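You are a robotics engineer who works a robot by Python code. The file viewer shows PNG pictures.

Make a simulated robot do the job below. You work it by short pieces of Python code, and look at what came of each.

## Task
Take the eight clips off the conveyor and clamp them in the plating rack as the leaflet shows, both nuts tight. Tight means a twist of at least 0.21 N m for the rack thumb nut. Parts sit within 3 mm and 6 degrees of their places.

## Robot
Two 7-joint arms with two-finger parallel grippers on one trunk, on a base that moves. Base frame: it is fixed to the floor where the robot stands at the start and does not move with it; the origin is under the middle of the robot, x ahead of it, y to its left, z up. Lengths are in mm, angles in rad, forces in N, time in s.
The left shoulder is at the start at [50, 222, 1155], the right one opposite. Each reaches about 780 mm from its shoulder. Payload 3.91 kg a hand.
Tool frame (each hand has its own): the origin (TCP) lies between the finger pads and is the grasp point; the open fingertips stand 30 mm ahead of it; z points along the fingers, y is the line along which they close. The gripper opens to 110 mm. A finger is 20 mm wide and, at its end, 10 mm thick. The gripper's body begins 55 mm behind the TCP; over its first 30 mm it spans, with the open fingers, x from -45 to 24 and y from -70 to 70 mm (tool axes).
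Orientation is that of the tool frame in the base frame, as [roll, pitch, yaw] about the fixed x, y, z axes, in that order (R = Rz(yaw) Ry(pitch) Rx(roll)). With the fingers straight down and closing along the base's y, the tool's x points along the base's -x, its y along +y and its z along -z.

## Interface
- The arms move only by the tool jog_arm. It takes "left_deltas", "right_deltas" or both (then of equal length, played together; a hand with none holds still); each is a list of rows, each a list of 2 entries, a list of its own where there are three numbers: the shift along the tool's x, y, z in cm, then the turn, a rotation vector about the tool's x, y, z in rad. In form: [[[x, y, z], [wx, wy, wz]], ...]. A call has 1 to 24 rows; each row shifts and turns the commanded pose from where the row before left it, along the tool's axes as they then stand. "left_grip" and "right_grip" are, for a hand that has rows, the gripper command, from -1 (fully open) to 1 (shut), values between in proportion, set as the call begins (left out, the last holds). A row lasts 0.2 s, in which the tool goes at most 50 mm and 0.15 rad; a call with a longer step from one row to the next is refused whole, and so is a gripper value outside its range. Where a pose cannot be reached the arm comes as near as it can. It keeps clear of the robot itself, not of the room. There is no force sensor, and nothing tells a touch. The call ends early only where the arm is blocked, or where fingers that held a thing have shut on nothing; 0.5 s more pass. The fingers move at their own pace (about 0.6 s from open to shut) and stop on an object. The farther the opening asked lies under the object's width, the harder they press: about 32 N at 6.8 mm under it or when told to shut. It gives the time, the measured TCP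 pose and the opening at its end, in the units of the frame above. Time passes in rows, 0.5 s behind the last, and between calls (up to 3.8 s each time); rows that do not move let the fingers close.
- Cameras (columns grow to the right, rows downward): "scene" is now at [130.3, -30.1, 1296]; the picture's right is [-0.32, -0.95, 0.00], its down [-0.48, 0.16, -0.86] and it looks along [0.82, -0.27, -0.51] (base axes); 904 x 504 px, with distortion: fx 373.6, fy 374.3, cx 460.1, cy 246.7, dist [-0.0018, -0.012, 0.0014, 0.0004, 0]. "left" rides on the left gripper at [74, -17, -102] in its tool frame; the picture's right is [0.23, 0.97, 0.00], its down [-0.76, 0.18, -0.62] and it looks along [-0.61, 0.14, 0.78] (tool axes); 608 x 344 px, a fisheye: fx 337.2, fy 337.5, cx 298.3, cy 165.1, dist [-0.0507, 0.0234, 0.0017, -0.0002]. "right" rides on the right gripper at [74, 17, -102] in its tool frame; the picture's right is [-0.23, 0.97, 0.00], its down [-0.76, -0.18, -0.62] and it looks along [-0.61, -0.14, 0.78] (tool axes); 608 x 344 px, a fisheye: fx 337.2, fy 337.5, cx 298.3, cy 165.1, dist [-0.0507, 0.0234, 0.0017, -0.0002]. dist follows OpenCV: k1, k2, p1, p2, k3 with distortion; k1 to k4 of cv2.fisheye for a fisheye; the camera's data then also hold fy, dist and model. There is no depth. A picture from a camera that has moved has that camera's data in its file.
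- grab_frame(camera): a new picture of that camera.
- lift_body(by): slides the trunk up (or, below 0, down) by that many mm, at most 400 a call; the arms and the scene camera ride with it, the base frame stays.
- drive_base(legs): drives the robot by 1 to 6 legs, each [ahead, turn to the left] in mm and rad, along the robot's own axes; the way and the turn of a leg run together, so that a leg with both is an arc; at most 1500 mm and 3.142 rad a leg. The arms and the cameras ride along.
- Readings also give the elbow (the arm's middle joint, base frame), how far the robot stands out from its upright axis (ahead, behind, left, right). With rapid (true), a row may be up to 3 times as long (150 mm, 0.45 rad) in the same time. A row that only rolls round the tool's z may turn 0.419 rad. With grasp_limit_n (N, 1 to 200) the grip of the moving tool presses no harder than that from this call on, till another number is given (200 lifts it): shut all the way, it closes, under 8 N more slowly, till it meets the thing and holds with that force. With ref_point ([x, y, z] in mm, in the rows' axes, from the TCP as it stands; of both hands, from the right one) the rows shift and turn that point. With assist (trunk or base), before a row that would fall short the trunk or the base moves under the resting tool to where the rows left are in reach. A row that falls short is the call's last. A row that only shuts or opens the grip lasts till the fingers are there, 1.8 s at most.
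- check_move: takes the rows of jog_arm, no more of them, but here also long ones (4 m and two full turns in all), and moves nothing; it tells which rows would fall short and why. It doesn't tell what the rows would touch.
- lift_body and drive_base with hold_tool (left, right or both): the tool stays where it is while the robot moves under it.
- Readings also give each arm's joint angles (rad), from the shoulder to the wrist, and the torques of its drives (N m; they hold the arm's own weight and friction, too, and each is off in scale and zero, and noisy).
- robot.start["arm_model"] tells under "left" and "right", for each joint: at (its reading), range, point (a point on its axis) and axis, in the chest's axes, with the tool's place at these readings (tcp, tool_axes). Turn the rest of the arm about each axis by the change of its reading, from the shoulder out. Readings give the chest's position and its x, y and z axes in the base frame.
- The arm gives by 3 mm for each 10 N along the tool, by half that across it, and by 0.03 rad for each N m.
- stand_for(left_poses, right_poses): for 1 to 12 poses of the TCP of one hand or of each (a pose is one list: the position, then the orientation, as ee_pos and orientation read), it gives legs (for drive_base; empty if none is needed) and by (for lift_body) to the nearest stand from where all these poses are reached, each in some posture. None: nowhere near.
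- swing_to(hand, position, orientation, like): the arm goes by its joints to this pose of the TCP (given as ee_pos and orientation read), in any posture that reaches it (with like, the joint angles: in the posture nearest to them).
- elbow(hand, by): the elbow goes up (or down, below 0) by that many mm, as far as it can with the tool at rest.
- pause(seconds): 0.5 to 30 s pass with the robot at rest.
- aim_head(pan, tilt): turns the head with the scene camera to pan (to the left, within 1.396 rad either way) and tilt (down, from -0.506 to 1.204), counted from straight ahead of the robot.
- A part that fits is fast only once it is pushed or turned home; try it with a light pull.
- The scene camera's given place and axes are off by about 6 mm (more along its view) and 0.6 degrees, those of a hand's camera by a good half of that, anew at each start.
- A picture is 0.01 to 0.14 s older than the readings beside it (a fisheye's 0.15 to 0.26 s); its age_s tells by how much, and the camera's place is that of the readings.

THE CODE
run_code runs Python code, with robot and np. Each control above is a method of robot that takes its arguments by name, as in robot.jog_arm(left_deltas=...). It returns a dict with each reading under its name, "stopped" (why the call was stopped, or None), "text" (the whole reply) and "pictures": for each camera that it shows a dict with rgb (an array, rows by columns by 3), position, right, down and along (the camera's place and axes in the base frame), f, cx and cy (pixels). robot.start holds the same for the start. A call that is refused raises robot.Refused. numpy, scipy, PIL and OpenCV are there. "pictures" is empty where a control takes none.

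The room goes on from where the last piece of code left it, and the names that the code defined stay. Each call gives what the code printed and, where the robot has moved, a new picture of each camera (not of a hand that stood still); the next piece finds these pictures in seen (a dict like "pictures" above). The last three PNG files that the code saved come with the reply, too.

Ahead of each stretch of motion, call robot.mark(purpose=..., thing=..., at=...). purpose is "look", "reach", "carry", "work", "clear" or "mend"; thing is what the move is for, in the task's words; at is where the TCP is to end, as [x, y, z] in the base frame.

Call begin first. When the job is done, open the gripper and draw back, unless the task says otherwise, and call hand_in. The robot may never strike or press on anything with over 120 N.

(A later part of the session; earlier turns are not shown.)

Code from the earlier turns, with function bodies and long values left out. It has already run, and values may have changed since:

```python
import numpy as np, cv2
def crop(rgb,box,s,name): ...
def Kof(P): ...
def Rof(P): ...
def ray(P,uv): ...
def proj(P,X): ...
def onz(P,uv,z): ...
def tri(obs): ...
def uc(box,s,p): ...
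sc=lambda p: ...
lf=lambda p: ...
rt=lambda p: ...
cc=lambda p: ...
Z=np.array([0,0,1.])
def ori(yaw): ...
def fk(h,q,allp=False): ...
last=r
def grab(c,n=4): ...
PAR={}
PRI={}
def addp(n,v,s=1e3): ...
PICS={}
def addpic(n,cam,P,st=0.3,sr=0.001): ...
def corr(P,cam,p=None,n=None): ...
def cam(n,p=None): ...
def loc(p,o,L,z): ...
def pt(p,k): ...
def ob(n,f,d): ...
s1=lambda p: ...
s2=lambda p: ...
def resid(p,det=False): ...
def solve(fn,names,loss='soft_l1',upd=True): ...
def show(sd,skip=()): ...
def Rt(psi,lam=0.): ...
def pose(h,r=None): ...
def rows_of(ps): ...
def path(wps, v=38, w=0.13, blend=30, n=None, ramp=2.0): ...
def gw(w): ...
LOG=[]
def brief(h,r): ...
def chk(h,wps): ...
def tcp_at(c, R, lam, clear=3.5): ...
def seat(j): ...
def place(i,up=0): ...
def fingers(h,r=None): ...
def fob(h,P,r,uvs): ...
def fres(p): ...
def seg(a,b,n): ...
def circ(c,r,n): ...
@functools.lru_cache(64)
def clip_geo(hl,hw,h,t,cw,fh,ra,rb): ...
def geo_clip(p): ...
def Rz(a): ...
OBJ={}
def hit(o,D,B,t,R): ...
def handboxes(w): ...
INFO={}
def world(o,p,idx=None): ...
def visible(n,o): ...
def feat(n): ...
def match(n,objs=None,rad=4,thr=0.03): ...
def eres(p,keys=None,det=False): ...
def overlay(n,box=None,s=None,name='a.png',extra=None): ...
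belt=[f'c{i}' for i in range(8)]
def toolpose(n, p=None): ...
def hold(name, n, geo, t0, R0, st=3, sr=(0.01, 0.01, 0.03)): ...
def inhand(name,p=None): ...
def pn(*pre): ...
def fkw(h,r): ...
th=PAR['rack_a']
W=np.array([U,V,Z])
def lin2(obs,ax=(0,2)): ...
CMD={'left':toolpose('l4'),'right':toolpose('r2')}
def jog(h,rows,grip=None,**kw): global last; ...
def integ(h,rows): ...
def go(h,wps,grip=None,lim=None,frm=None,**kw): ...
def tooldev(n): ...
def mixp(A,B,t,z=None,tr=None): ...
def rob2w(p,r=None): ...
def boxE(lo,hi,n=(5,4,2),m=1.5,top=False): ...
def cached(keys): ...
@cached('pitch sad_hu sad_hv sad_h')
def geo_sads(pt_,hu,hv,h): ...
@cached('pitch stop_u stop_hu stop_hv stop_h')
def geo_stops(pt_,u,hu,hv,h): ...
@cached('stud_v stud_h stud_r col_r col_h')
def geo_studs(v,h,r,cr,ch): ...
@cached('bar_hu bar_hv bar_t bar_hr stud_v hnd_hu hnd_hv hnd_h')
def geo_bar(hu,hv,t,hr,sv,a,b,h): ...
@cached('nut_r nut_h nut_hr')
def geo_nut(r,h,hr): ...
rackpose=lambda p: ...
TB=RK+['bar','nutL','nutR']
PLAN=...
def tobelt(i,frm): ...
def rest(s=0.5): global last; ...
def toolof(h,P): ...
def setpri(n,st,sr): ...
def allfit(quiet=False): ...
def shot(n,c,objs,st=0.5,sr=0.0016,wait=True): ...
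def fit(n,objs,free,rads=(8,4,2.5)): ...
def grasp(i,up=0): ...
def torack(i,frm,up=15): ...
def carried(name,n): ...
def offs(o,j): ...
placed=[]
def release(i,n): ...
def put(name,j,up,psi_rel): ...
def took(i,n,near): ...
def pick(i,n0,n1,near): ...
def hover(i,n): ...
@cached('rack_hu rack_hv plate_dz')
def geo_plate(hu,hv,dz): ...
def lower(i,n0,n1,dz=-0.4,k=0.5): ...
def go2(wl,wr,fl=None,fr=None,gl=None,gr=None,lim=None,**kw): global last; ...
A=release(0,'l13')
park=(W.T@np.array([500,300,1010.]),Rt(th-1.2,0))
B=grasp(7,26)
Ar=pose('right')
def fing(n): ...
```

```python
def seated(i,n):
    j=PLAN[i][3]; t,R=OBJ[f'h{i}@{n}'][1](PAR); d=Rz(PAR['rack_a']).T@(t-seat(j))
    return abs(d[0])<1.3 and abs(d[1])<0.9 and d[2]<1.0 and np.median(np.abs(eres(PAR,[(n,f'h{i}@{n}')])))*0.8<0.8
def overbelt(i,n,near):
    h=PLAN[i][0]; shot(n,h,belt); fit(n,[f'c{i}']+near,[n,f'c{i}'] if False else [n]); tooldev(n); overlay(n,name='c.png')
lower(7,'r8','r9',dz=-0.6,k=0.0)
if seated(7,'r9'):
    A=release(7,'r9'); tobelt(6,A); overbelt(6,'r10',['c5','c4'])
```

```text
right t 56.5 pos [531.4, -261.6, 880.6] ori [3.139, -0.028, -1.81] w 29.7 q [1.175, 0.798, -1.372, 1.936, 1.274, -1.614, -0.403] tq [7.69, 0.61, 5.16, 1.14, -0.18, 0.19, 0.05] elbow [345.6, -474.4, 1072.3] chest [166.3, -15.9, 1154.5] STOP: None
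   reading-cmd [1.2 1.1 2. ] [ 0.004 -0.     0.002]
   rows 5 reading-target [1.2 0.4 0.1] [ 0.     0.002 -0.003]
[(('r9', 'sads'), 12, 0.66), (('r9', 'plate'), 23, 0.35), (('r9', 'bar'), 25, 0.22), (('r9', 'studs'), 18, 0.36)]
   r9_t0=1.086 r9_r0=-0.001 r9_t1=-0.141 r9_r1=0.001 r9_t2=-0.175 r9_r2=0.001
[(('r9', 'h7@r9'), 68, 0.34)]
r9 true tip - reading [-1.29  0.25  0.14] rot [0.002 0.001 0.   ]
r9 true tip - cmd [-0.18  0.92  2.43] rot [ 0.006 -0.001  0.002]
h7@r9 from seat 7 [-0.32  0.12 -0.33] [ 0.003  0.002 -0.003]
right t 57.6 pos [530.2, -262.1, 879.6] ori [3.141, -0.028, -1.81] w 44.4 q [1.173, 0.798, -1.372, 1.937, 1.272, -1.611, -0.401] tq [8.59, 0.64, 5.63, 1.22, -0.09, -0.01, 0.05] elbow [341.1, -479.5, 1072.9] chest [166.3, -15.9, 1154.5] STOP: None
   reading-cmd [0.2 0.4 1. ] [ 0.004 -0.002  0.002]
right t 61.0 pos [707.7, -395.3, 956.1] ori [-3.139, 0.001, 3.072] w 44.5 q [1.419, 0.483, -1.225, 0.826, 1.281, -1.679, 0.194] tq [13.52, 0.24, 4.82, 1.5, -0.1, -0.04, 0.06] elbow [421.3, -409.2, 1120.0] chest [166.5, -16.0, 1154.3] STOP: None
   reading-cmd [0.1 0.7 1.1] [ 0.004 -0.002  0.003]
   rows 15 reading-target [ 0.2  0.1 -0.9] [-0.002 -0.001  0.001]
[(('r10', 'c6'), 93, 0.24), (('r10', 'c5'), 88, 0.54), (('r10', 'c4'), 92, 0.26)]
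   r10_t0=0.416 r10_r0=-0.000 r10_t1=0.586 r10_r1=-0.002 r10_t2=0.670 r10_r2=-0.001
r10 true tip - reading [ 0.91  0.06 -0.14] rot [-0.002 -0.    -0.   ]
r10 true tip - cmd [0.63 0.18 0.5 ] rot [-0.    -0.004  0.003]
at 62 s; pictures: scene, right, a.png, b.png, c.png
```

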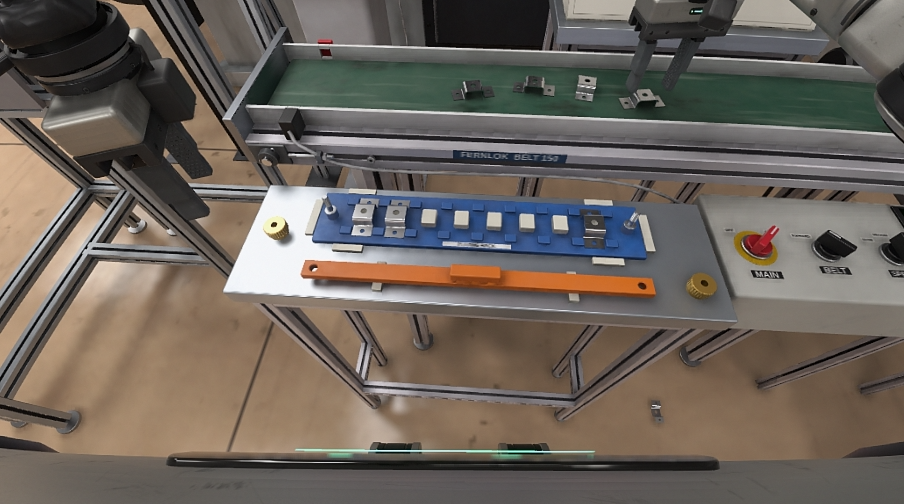

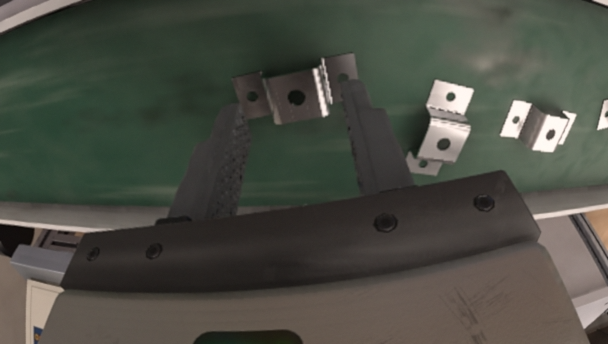

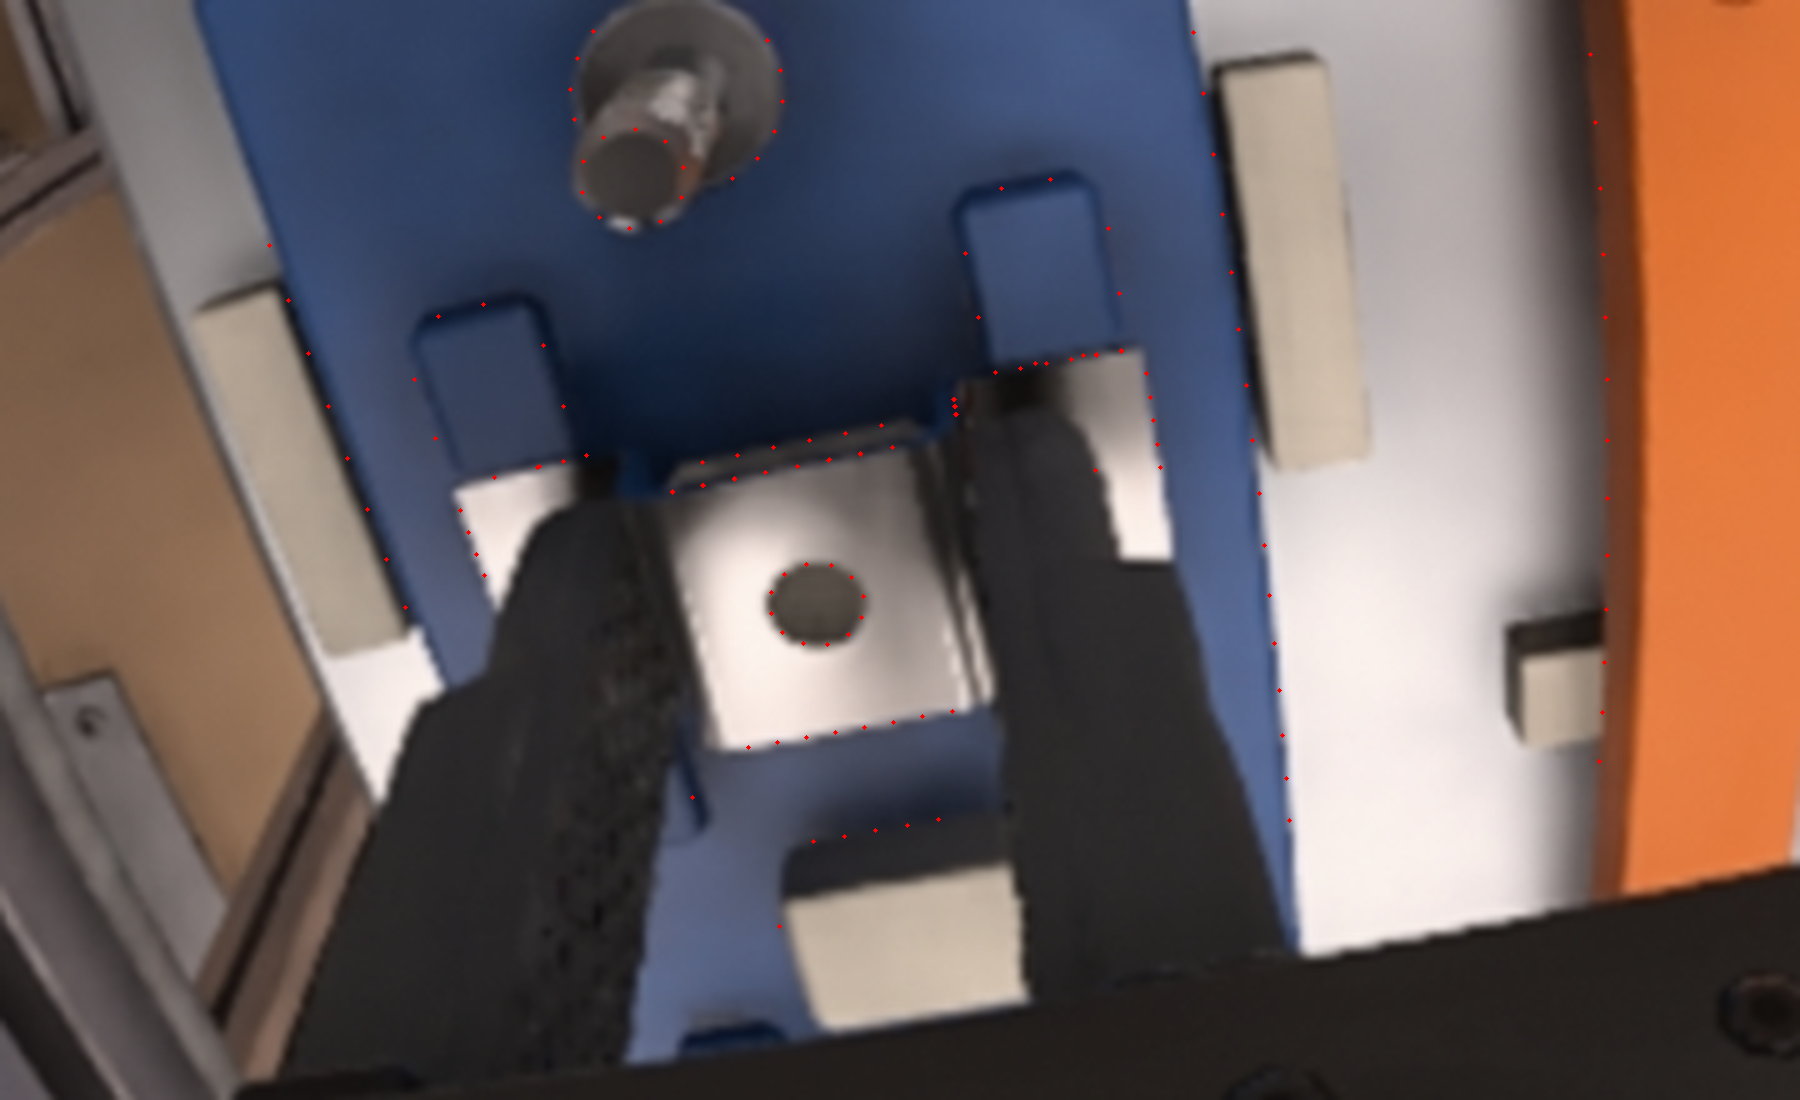

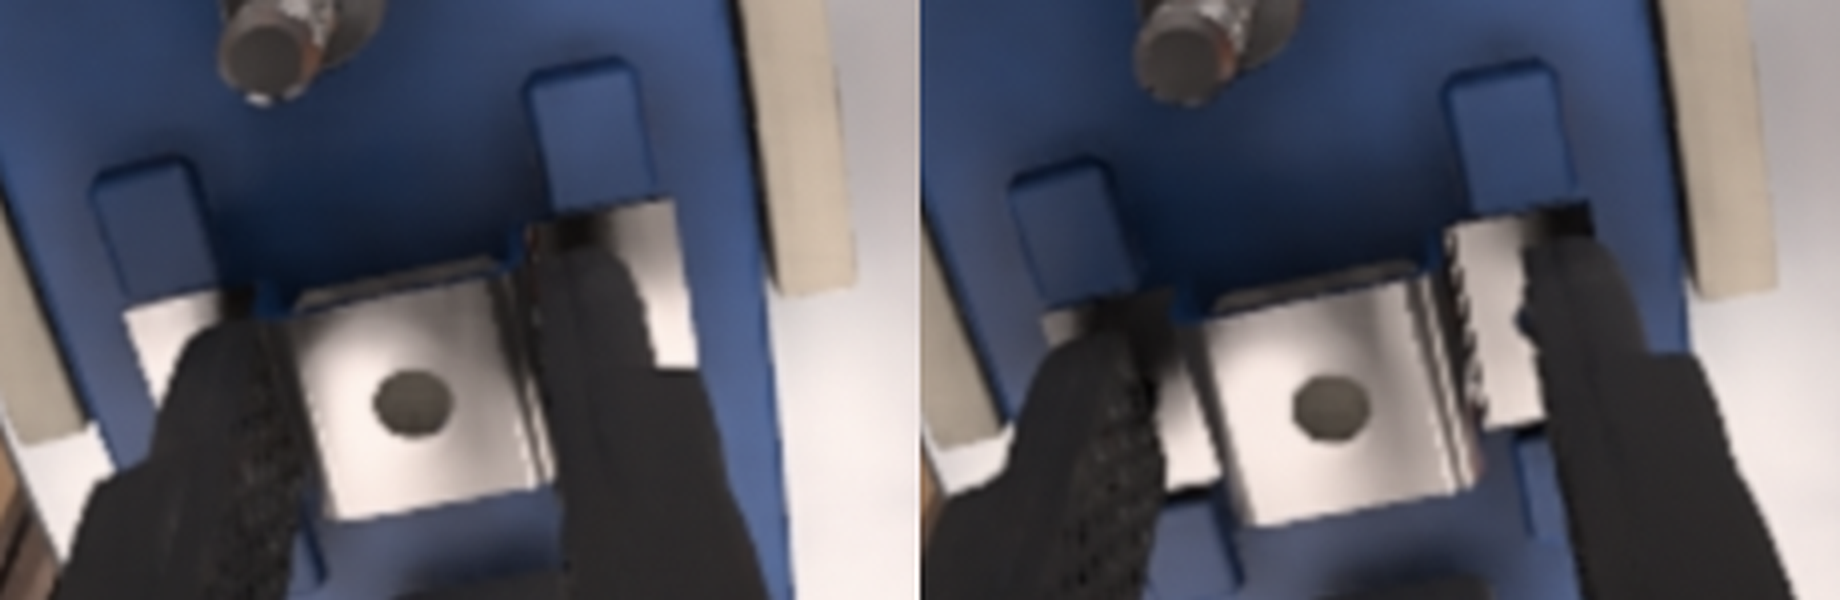

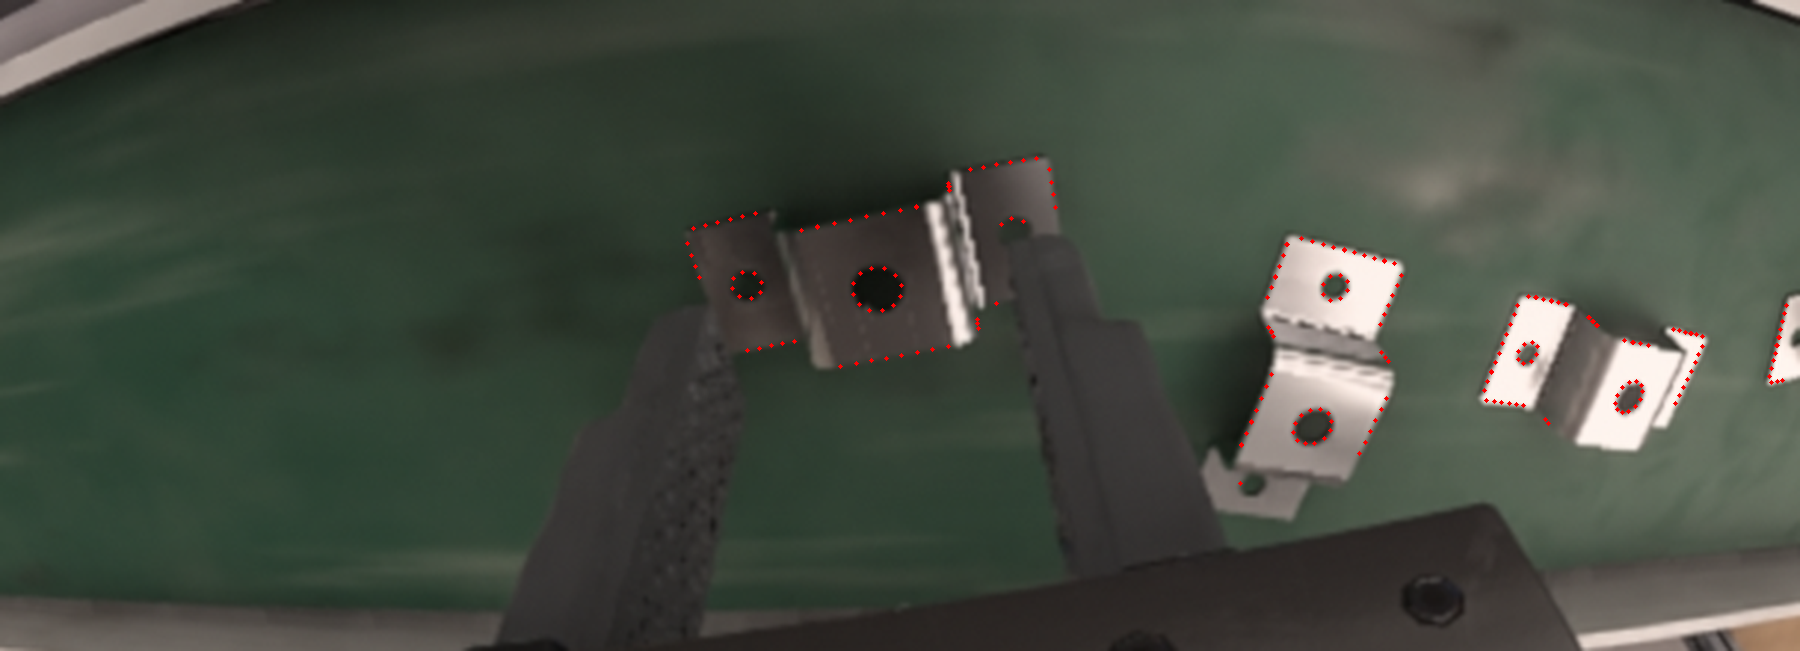

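```python
PAR['p7_z']=-0.2; PRI['p7_z']=(-0.2,1.5)
allfit(); tooldev('r10')
pick(6,'r10','r11',['c5','c4'])
torack(6,toolpose('r11'),up=14); hover(6,'r12')
```

```text
left_t0=-1.644±0.2; left_r0=-0.001303±0.001; left_t1=0.5225±0.2; left_r1=0.003194±0.0009; left_t2=4.178±0.3; left_r2=-0.003315±0.0008; left_f=-0.0004544±0.001; right_t0=2.637±0.3; right_r0=0.0007727±0.002; right_t1=2.741±0.3; right_r1=-0.001074±0.002; right_t2=-3.446±0.4; right_r2=-0.009916±0.001; right_f=0.00394±0.002; rack_x=566.7±0.2; rack_y=-113.6±0.2; rack_a=-0.2396±0.0007; rack_z=849.7±0.3; pitch=44.03±0.03; sad_h=8.09±0.2; stud_v=200.1±0.1; stud_h=38.52±0.2; rack_hu=41.88±0.1; rack_hv=220.7±0.3; bar_x=481.3±0.2; bar_y=-92.84±0.2; bar_a=-0.2393±0.0007; bar_z=857.5±0.4; bar_hu=10.86±0.09; bar_hv=214±0.2; nut_z=857.9±0.4; belt_z=901.7±0.3; fing_z=29.29±0.4; fing_x=9.745±0.09; fing_dw=0.7298±0.1; sad_hu=12.55±0.06; sad_hv=10.12±0.06; rack_t=6±2; stud_r=3.237±0.05; bar_t=8.154±0.3; bar_hr=4±0.1; nut_r=14.47±0.07; nut_h=17±3; nut_hr=3.616±0.1
r10 true tip - reading [ 0.72  0.01 -0.38] rot [-0.001  0.    -0.001]
r10 true tip - cmd [0.45 0.13 0.26] rot [ 0.    -0.004  0.002]
right t 62.8 pos [707.6, -394.6, 933.0] ori [-3.14, -0.006, 3.073] w 44.5 q [1.4, 0.48, -1.272, 0.812, 1.311, -1.628, 0.192] tq [13.81, 0.1, 5.03, 1.61, -0.08, -0.07, 0.08] elbow [420.8, -408.7, 1112.6] chest [168.3, -15.7, 1153.2] STOP: None
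   reading-cmd [0.4 0.6 0.3] [-0.002  0.002  0.004]
   rows 4 reading-target [-0.1  0.5  0.1] [-0.003  0.006  0.001]
right t 64.1 pos [707.6, -394.7, 932.8] ori [-3.138, -0.006, 3.071] w 29.6 q [1.4, 0.48, -1.272, 0.813, 1.309, -1.628, 0.194] tq [14.07, -0.05, 5.02, 1.54, 0.02, -0.16, -0.01] elbow [420.8, -408.7, 1112.6] chest [168.3, -15.7, 1153.2] STOP: None
   reading-cmd [0.4 0.6 0.1] [-0.004  0.001  0.002]
[(('r11', 'c5'), 61, 0.19), (('r11', 'c4'), 62, 0.23)]
   r11_t0=0.416 r11_r0=-0.001 r11_t1=0.447 r11_r1=0.001 r11_t2=-0.061 r11_r2=0.000
r11 true tip - reading [0.42 0.51 0.36] rot [ 0.001 -0.001  0.   ]
r11 true tip - cmd [1.14 1.23 0.42] rot [-0.002 -0.     0.002]
[(('r11', 'h6'), 75, 0.3)]
   h6_t0=-0.042 h6_r0=0.002 h6_t1=0.372 h6_r1=-0.001 h6_t2=-0.339 h6_r2=-0.003
in hand [ 0.782 -0.964 31.365] [ 0.408  0.042 31.702]
right t 67.7 pos [539.8, -219.4, 897.1] ori [3.14, -0.007, -1.806] w 29.5 q [1.223, 0.679, -1.375, 1.913, 1.307, -1.641, -0.316] tq [9.82, -0.47, 6.36, 1.21, -0.03, -0.11, 0.08] elbow [371.7, -452.0, 1071.2] chest [168.3, -15.8, 1153.6] STOP: None
   reading-cmd [-0.2  1.2  2. ] [-0.004  0.     0.003]
   rows 16 reading-target [-1.1  0.4  2. ] [-0.002  0.001  0.001]
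[(('r12', 'sads'), 28, 0.24), (('r12', 'plate'), 25, 0.62), (('r12', 'bar'), 31, 0.26), (('r12', 'p7'), 54, 0.55)]
   r12_t0=0.283 r12_r0=-0.000 r12_t1=-0.332 r12_r1=-0.002 r12_t2=0.058 r12_r2=0.002
[(('r12', 'h6@r12'), 74, 0.33)]
r12 true tip - reading [-0.04 -0.19 -0.23] rot [ 0.    -0.001 -0.003]
r12 true tip - cmd [-0.09  1.57  2.56] rot [-0.001  0.    -0.   ]
h6@r12 from seat 6 [-1.01  0.81 16.25] [ 0.001  0.001 -0.002]
at 68 s; pictures: scene, right, c.png, a.png
```

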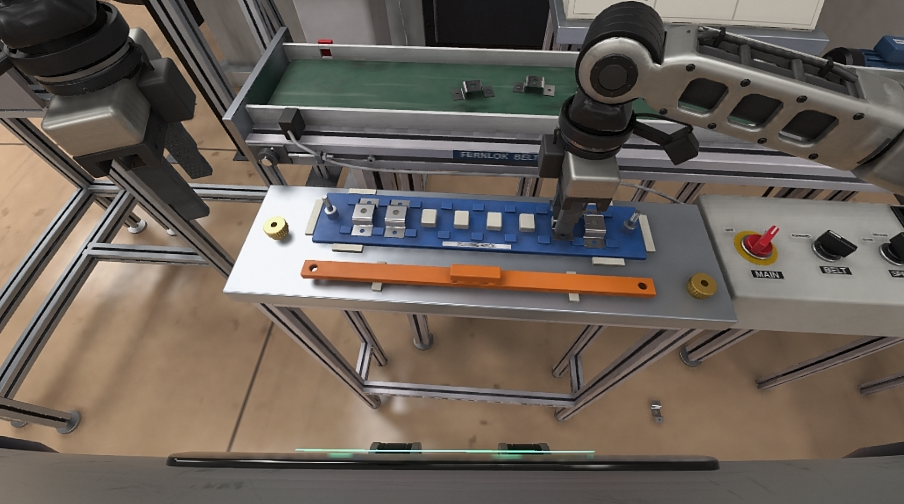

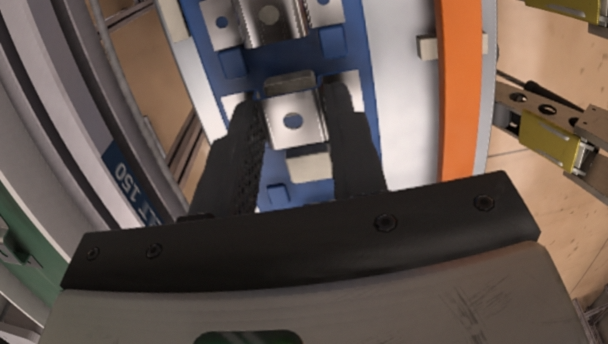

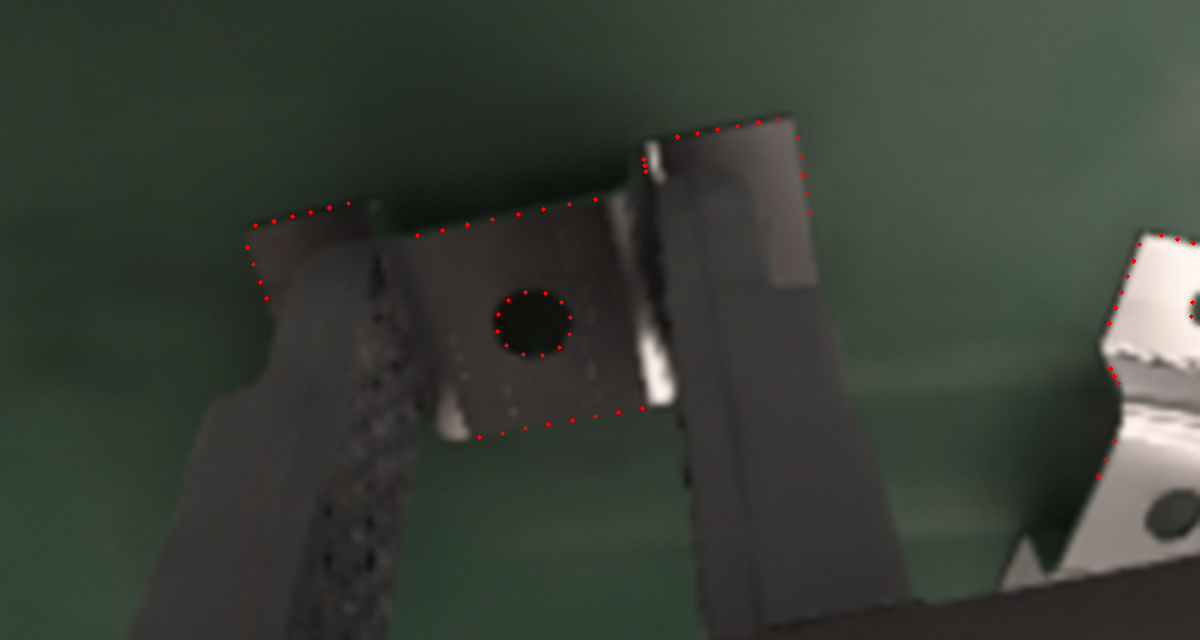

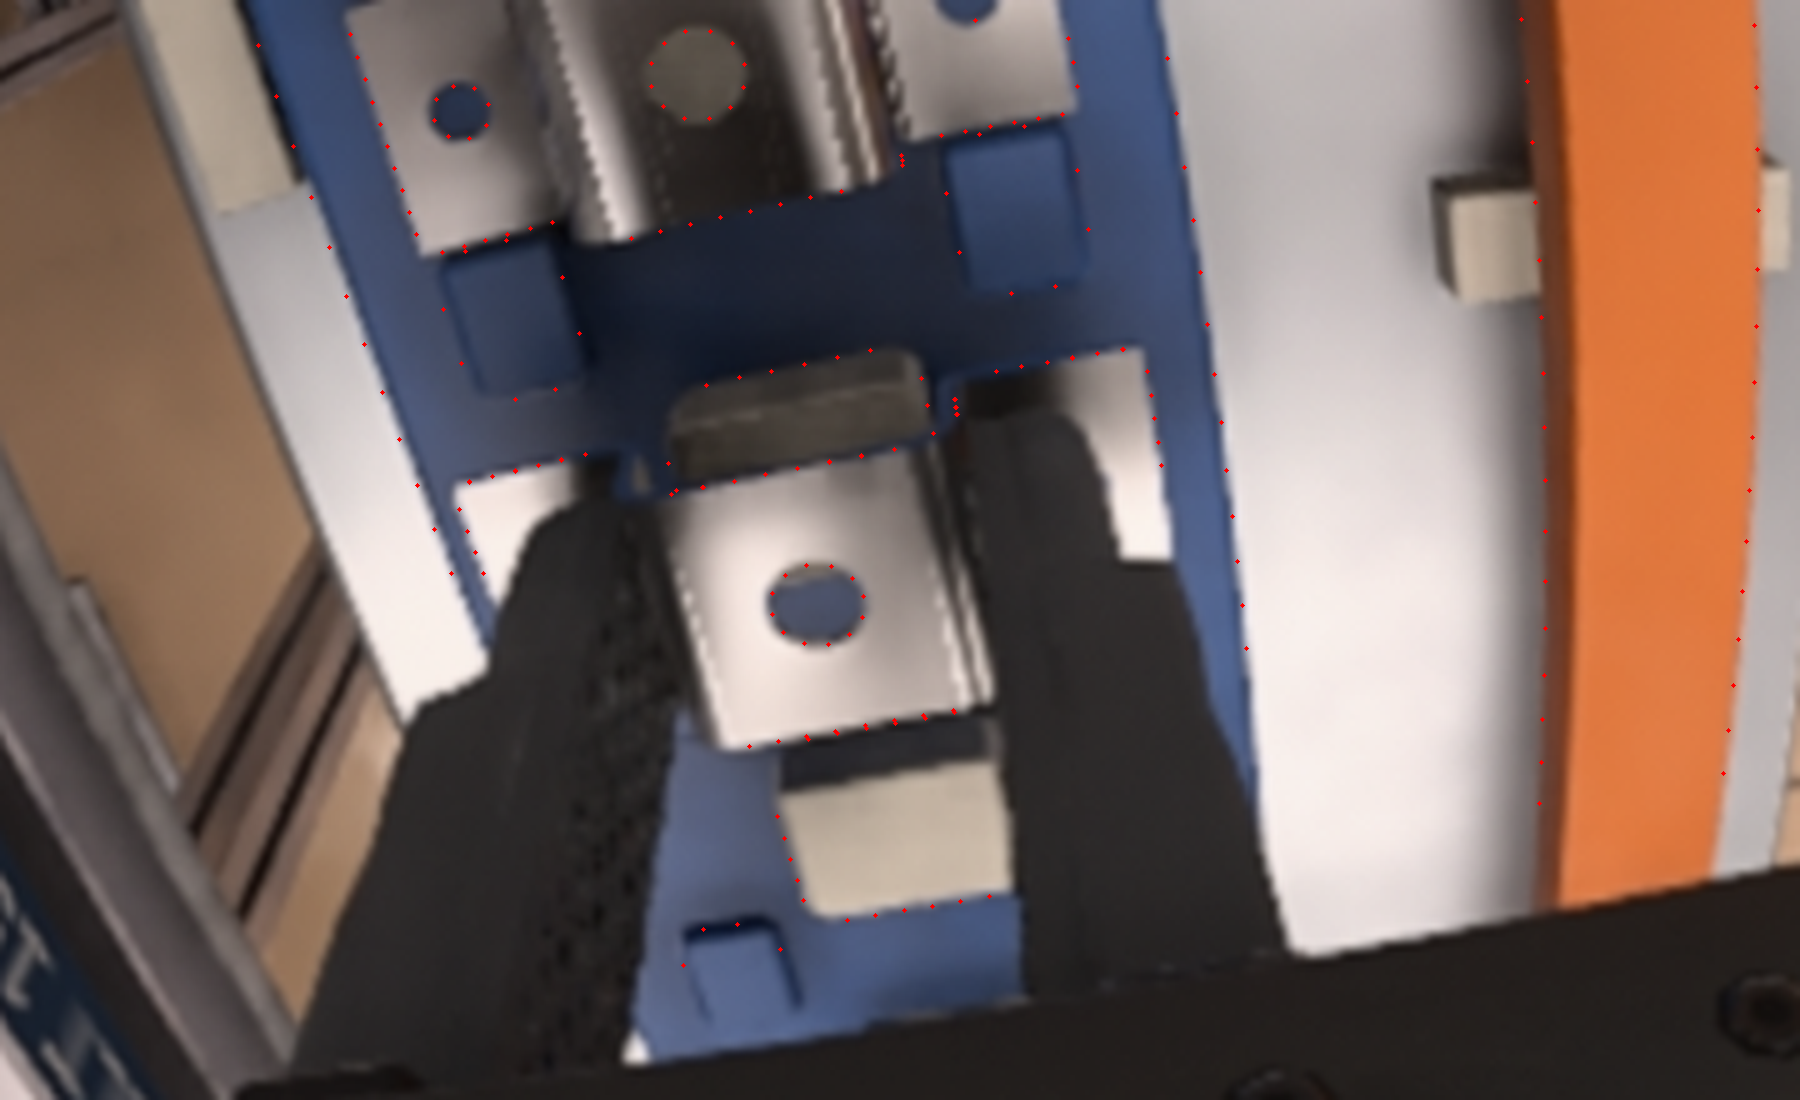

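```python
TYP={'right':np.array([-0.1,0.7,1.5])}
def lower(i,n0,n1,dz=-0.3,k=0.5):
    h,_,_,j,o=PLAN[i]; A=toolpose(n0); Cm=INFO[n0]['cmd'][h]; e=A[0]+30*A[1][:,2]-Cm[0]-30*Cm[1][:,2]; F=(A[0]+k*(W.T@TYP[h]-e),A[1])
    go(h,[put(f'h{i}',j,dz,o)],frm=F,v=7); hover(i,n1)
_rel=release
def release(i,n):
    A=_rel(i,n); j=PLAN[i][3]; PAR[f'p{j}_z']=-0.1; PRI[f'p{j}_z']=(-0.1,1.5); return A
lower(6,'r12','r13')
if seated(6,'r13'):
    A=release(6,'r13'); tobelt(5,A); overbelt(5,'r14',['c4','c3'])
```

```text
right t 69.4 pos [541.2, -219.5, 880.6] ori [3.139, -0.005, -1.807] w 29.5 q [1.194, 0.677, -1.393, 1.894, 1.274, -1.609, -0.328] tq [9.07, 0.49, 5.83, 1.11, -0.18, 0.05, -0.04] elbow [372.3, -452.3, 1066.8] chest [168.2, -15.7, 1153.7] STOP: None
   reading-cmd [0.2 1.8 1.8] [-0.001  0.002  0.   ]
   rows 5 reading-target [ 0.3  0.6 -0.2] [0.    0.002 0.   ]
[(('r13', 'sads'), 14, 0.52), (('r13', 'plate'), 28, 0.31), (('r13', 'bar'), 25, 0.25), (('r13', 'p7'), 71, 0.4)]
   r13_t0=0.548 r13_r0=0.001 r13_t1=-0.226 r13_r1=-0.002 r13_t2=-0.965 r13_r2=0.000
[(('r13', 'h6@r13'), 55, 0.22)]
r13 true tip - reading [-0.48 -0.77  0.58] rot [-0.001 -0.001 -0.001]
r13 true tip - cmd [-0.04  1.22  2.21] rot [-0.001 -0.002 -0.001]
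h6@r13 from seat 6 [ 0.05  0.1  -0.42] [ 0.    -0.002 -0.001]
right t 70.5 pos [540.2, -219.4, 880.7] ori [3.141, -0.005, -1.807] w 44.4 q [1.192, 0.679, -1.393, 1.895, 1.271, -1.606, -0.328] tq [9.74, -0.27, 6.19, 1.15, 0.01, -0.17, 0.02] elbow [371.5, -454.6, 1066.0] chest [168.3, -15.7, 1153.6] STOP: None
   reading-cmd [-0.8  1.6  1.9] [-0.001 -0.     0.   ]
right t 73.1 pos [752.6, -330.1, 957.7] ori [3.135, 0.249, -2.005] w 44.4 q [1.436, 0.314, -1.164, 0.583, 1.417, -1.55, -1.082] tq [14.6, 0.05, 3.95, 2.12, 0.12, 0.08, 0.05] elbow [448.3, -365.7, 1123.7] chest [168.4, -15.7, 1153.6] STOP: None
   reading-cmd [-0.8 -0.8  1.9] [-0.001  0.005  0.003]
   rows 11 reading-target [-0.5 -1.9 -0.8] [0.    0.006 0.004]
[(('r14', 'c5'), 106, 0.23), (('r14', 'c4'), 36, 0.24)]
   r14_t0=-0.018 r14_r0=-0.000 r14_t1=0.429 r14_r1=-0.001 r14_t2=0.379 r14_r2=0.000
r14 true tip - reading [0.37 0.46 0.11] rot [-0.    -0.    -0.001]
r14 true tip - cmd [-0.53 -0.88  1.57] rot [-0.003  0.003 -0.001]
at 74 s; pictures: scene, right, a.png, b.png, c.png
```

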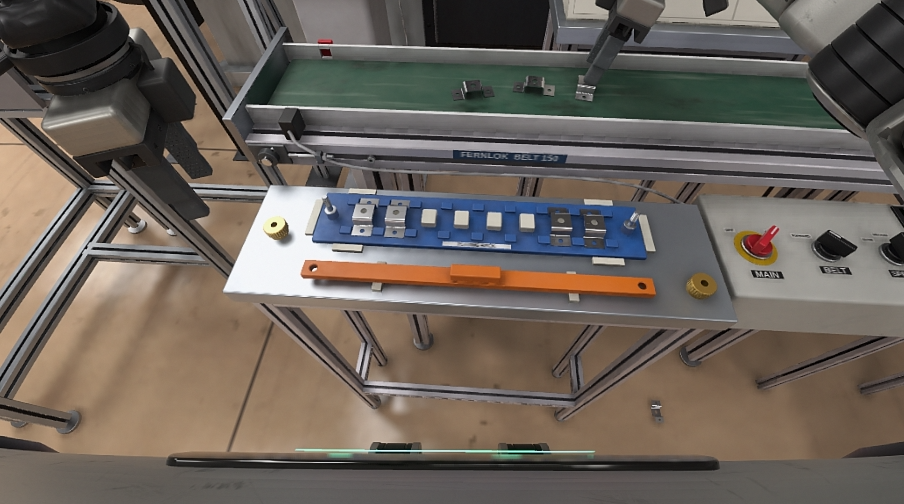

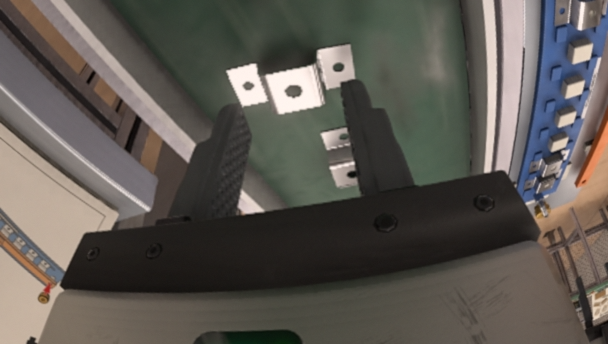

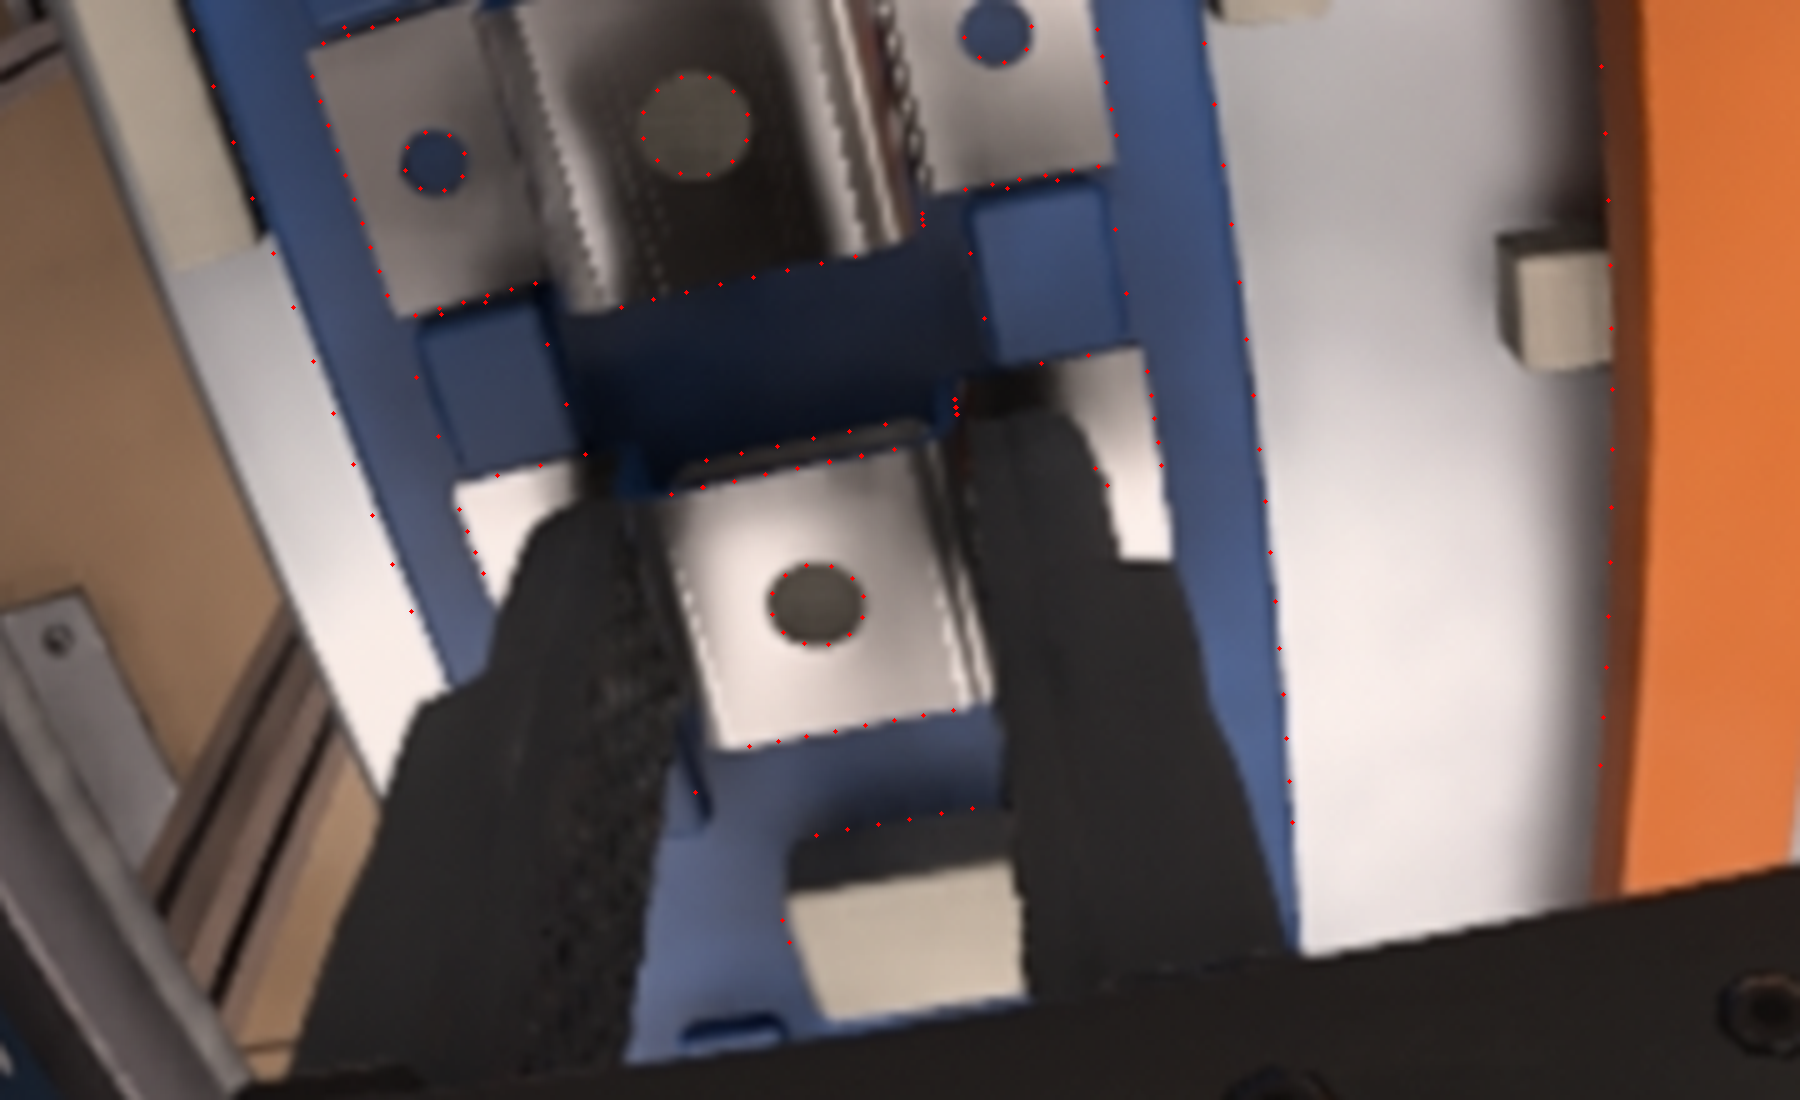

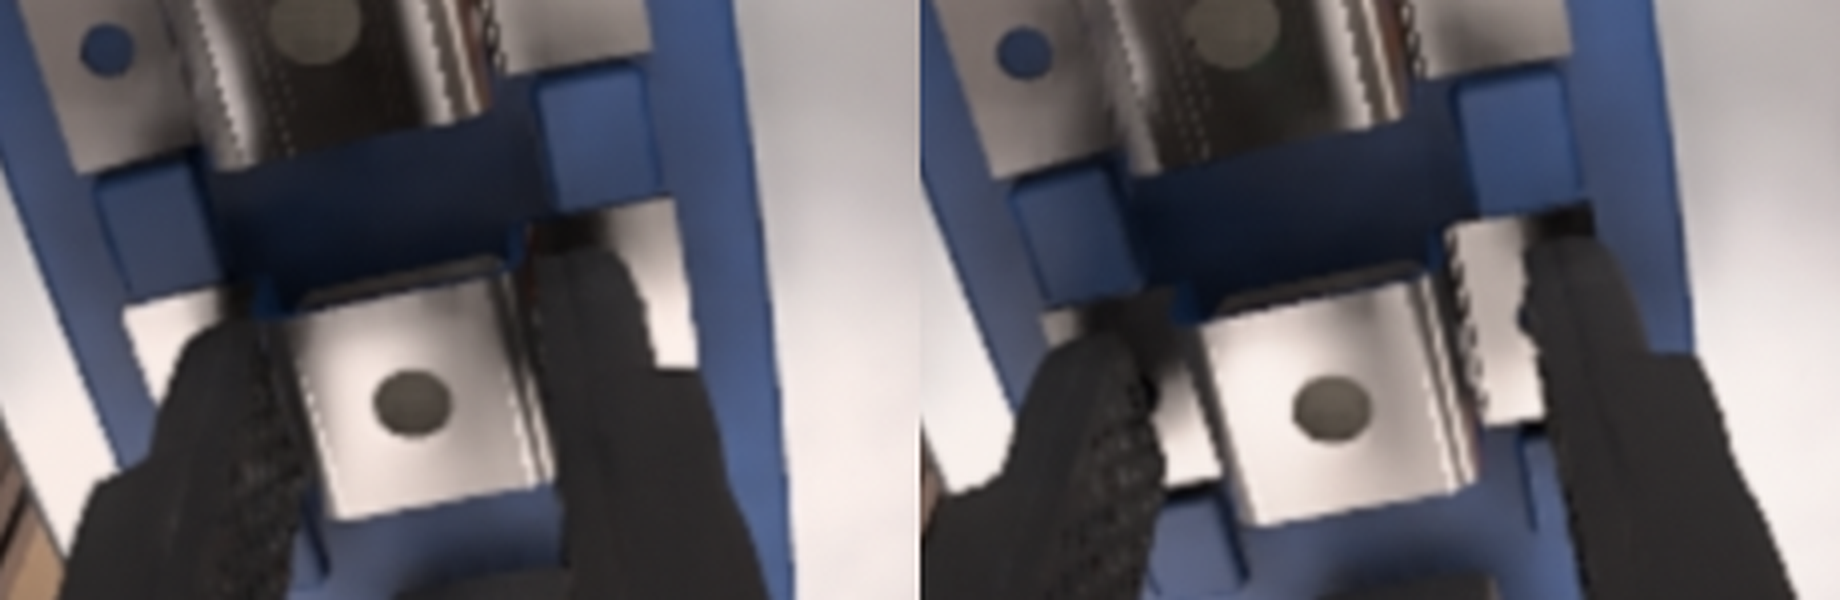

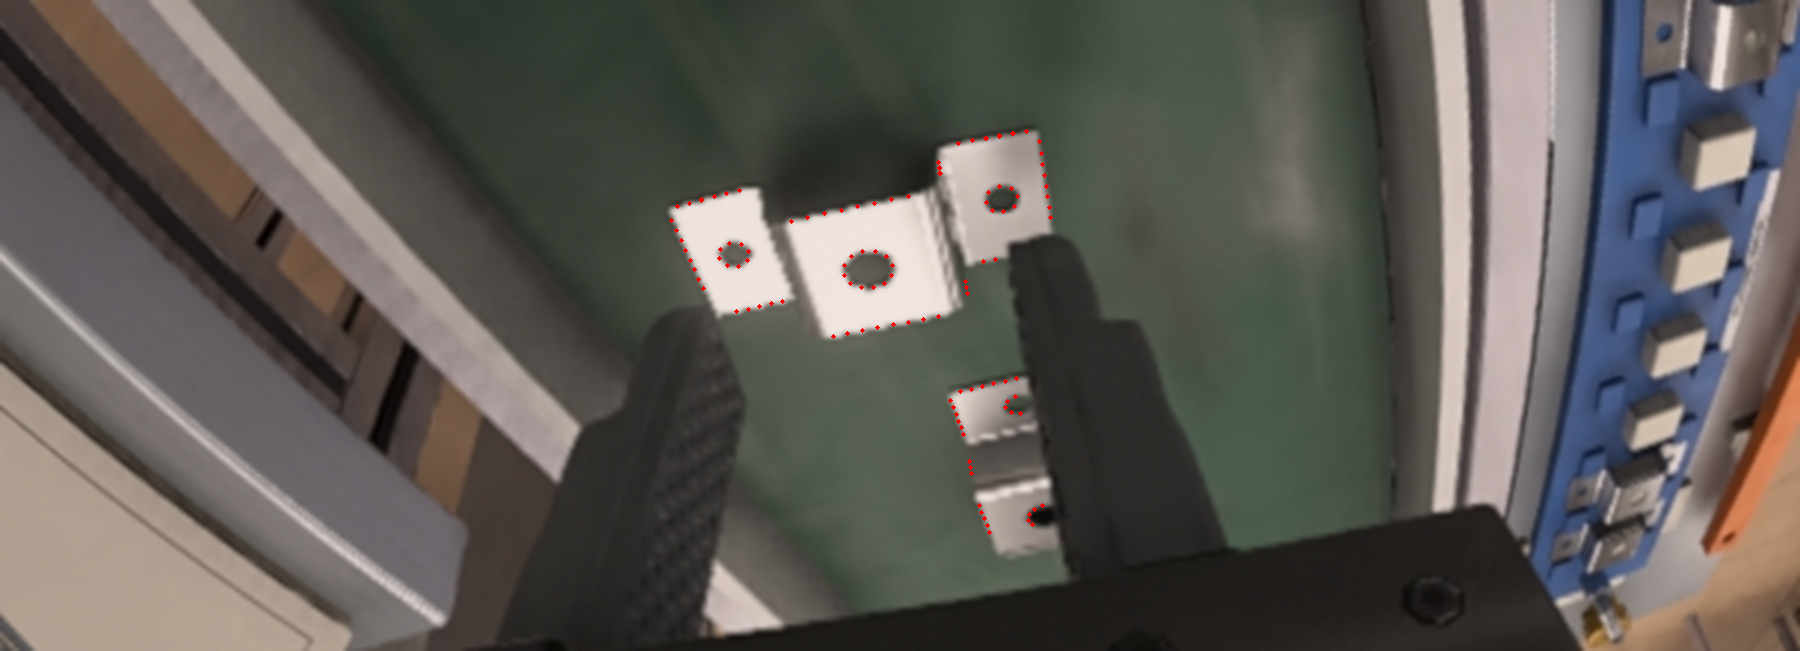

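```python
TYP['right']=np.array([-0.1,0.95,1.7])
pick(5,'r14','r15',['c4'])
torack(5,toolpose('r15'),up=14); hover(5,'r16')
```

```text
right t 74.6 pos [754.8, -327.0, 935.7] ori [-3.14, 0.258, -2.004] w 44.4 q [1.396, 0.307, -1.159, 0.578, 1.407, -1.499, -1.093] tq [14.47, -0.75, 4.15, 1.6, 0.13, 0.03, 0.05] elbow [447.9, -367.9, 1111.9] chest [168.3, -15.7, 1153.6] STOP: None
   reading-cmd [0.4 0.7 2.8] [ 0.004 -0.001  0.002]
   rows 4 reading-target [0.9 1.6 1.2] [ 0.008 -0.003  0.003]
right t 76.0 pos [756.1, -328.7, 935.2] ori [-3.14, 0.258, -2.004] w 29.6 q [1.396, 0.309, -1.157, 0.579, 1.407, -1.501, -1.094] tq [14.64, 0.14, 4.23, 1.59, 0.13, -0.08, -0.03] elbow [447.9, -367.9, 1111.9] chest [168.3, -15.8, 1153.6] STOP: None
   reading-cmd [ 2.1 -0.6  2.3] [ 0.004 -0.001  0.002]
Traceback (most recent call last):
  File "code10", line 74, in solve
    s=least_squares(f,np.zeros(len(names)),method='lm',diff_step=None,xtol=1e-5,ftol=1e-6)
  File "code10", line 71, in f
    x=x0+d*sc_; p=dict(PAR); p.update(zip(names,x)); r=fn(p)
                                                       ~~^^^
  File "code28", line 14, in <lambda>
    match(n,objs,rad); keys=[(n,o) for o in objs]; sd=solve(lambda p:eres(p,keys),pn(*free),loss='cauchy' if rad<5 else 'soft')
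                                                                     ~~~~^^^^^^^^
  File "code14", line 77, in eres
    return np.concatenate(out)
           ~~~~~~~~~~~~~~^^^^^
ValueError: need at least one array to concatenate
at 76 s; pictures: scene, right
```

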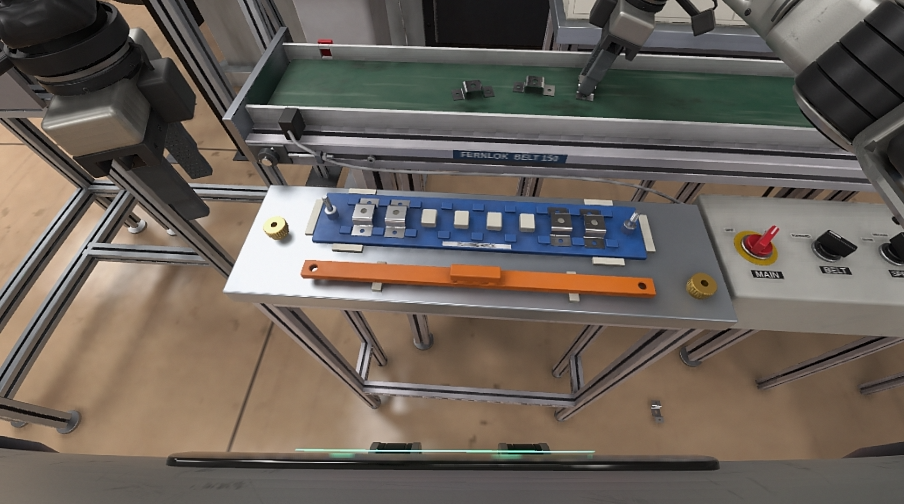

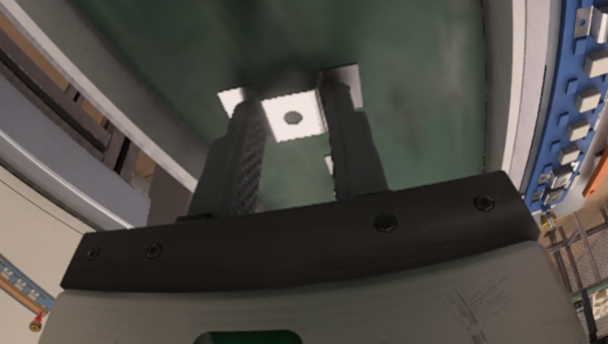

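```python
took(5,'r15',[]); overlay('r15',(160,40,460,200),s=4,name='c.png')
assert np.median(np.abs(eres(PAR,[('r15','h5')])))<0.8 and inhand('h5')[0][2]<35.5
torack(5,toolpose('r15'),up=14); hover(5,'r16')
```

```text
r15 true tip - reading [ 0.  0. -0.] rot [-0. -0. -0.]
r15 true tip - cmd [ 1.03 -0.41  2.71] rot [ 0.005 -0.001  0.001]
[(('r15', 'h5'), 80, 0.2)]
   h5_t0=0.054 h5_r0=0.002 h5_t1=-0.828 h5_r1=-0.000 h5_t2=0.724 h5_r2=-0.003
in hand [ 3.611  1.493 34.033] [ 4.227 -0.054 33.122]
right t 79.1 pos [549.0, -179.3, 894.6] ori [3.14, 0.249, -1.805] w 29.4 q [1.129, 0.686, -1.29, 1.913, 1.337, -1.442, -0.356] tq [9.72, 0.69, 6.56, 1.77, 0.05, 0.15, -0.04] elbow [363.8, -450.5, 1054.4] chest [168.3, -15.7, 1153.5] STOP: None
   reading-cmd [-0.6  1.7  1. ] [-0.002  0.     0.004]
   rows 13 reading-target [-1.6  2.4 -1.9] [-0.007  0.001  0.003]
[(('r16', 'sads'), 29, 0.38), (('r16', 'plate'), 28, 0.71), (('r16', 'bar'), 46, 0.09), (('r16', 'p6'), 51, 0.37)]
   r16_t0=0.615 r16_r0=0.000 r16_t1=0.501 r16_r1=-0.002 r16_t2=0.399 r16_r2=-0.000
[(('r16', 'h5@r16'), 81, 0.31)]
r16 true tip - reading [-0.14  0.63  0.15] rot [-0.001 -0.002 -0.001]
r16 true tip - cmd [-0.19  1.3   0.67] rot [-0.003 -0.002  0.002]
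h5@r16 from seat 5 [-1.15  1.76 11.47] [-0.008 -0.001  0.001]
at 80 s; pictures: scene, right, c.png, a.png
```

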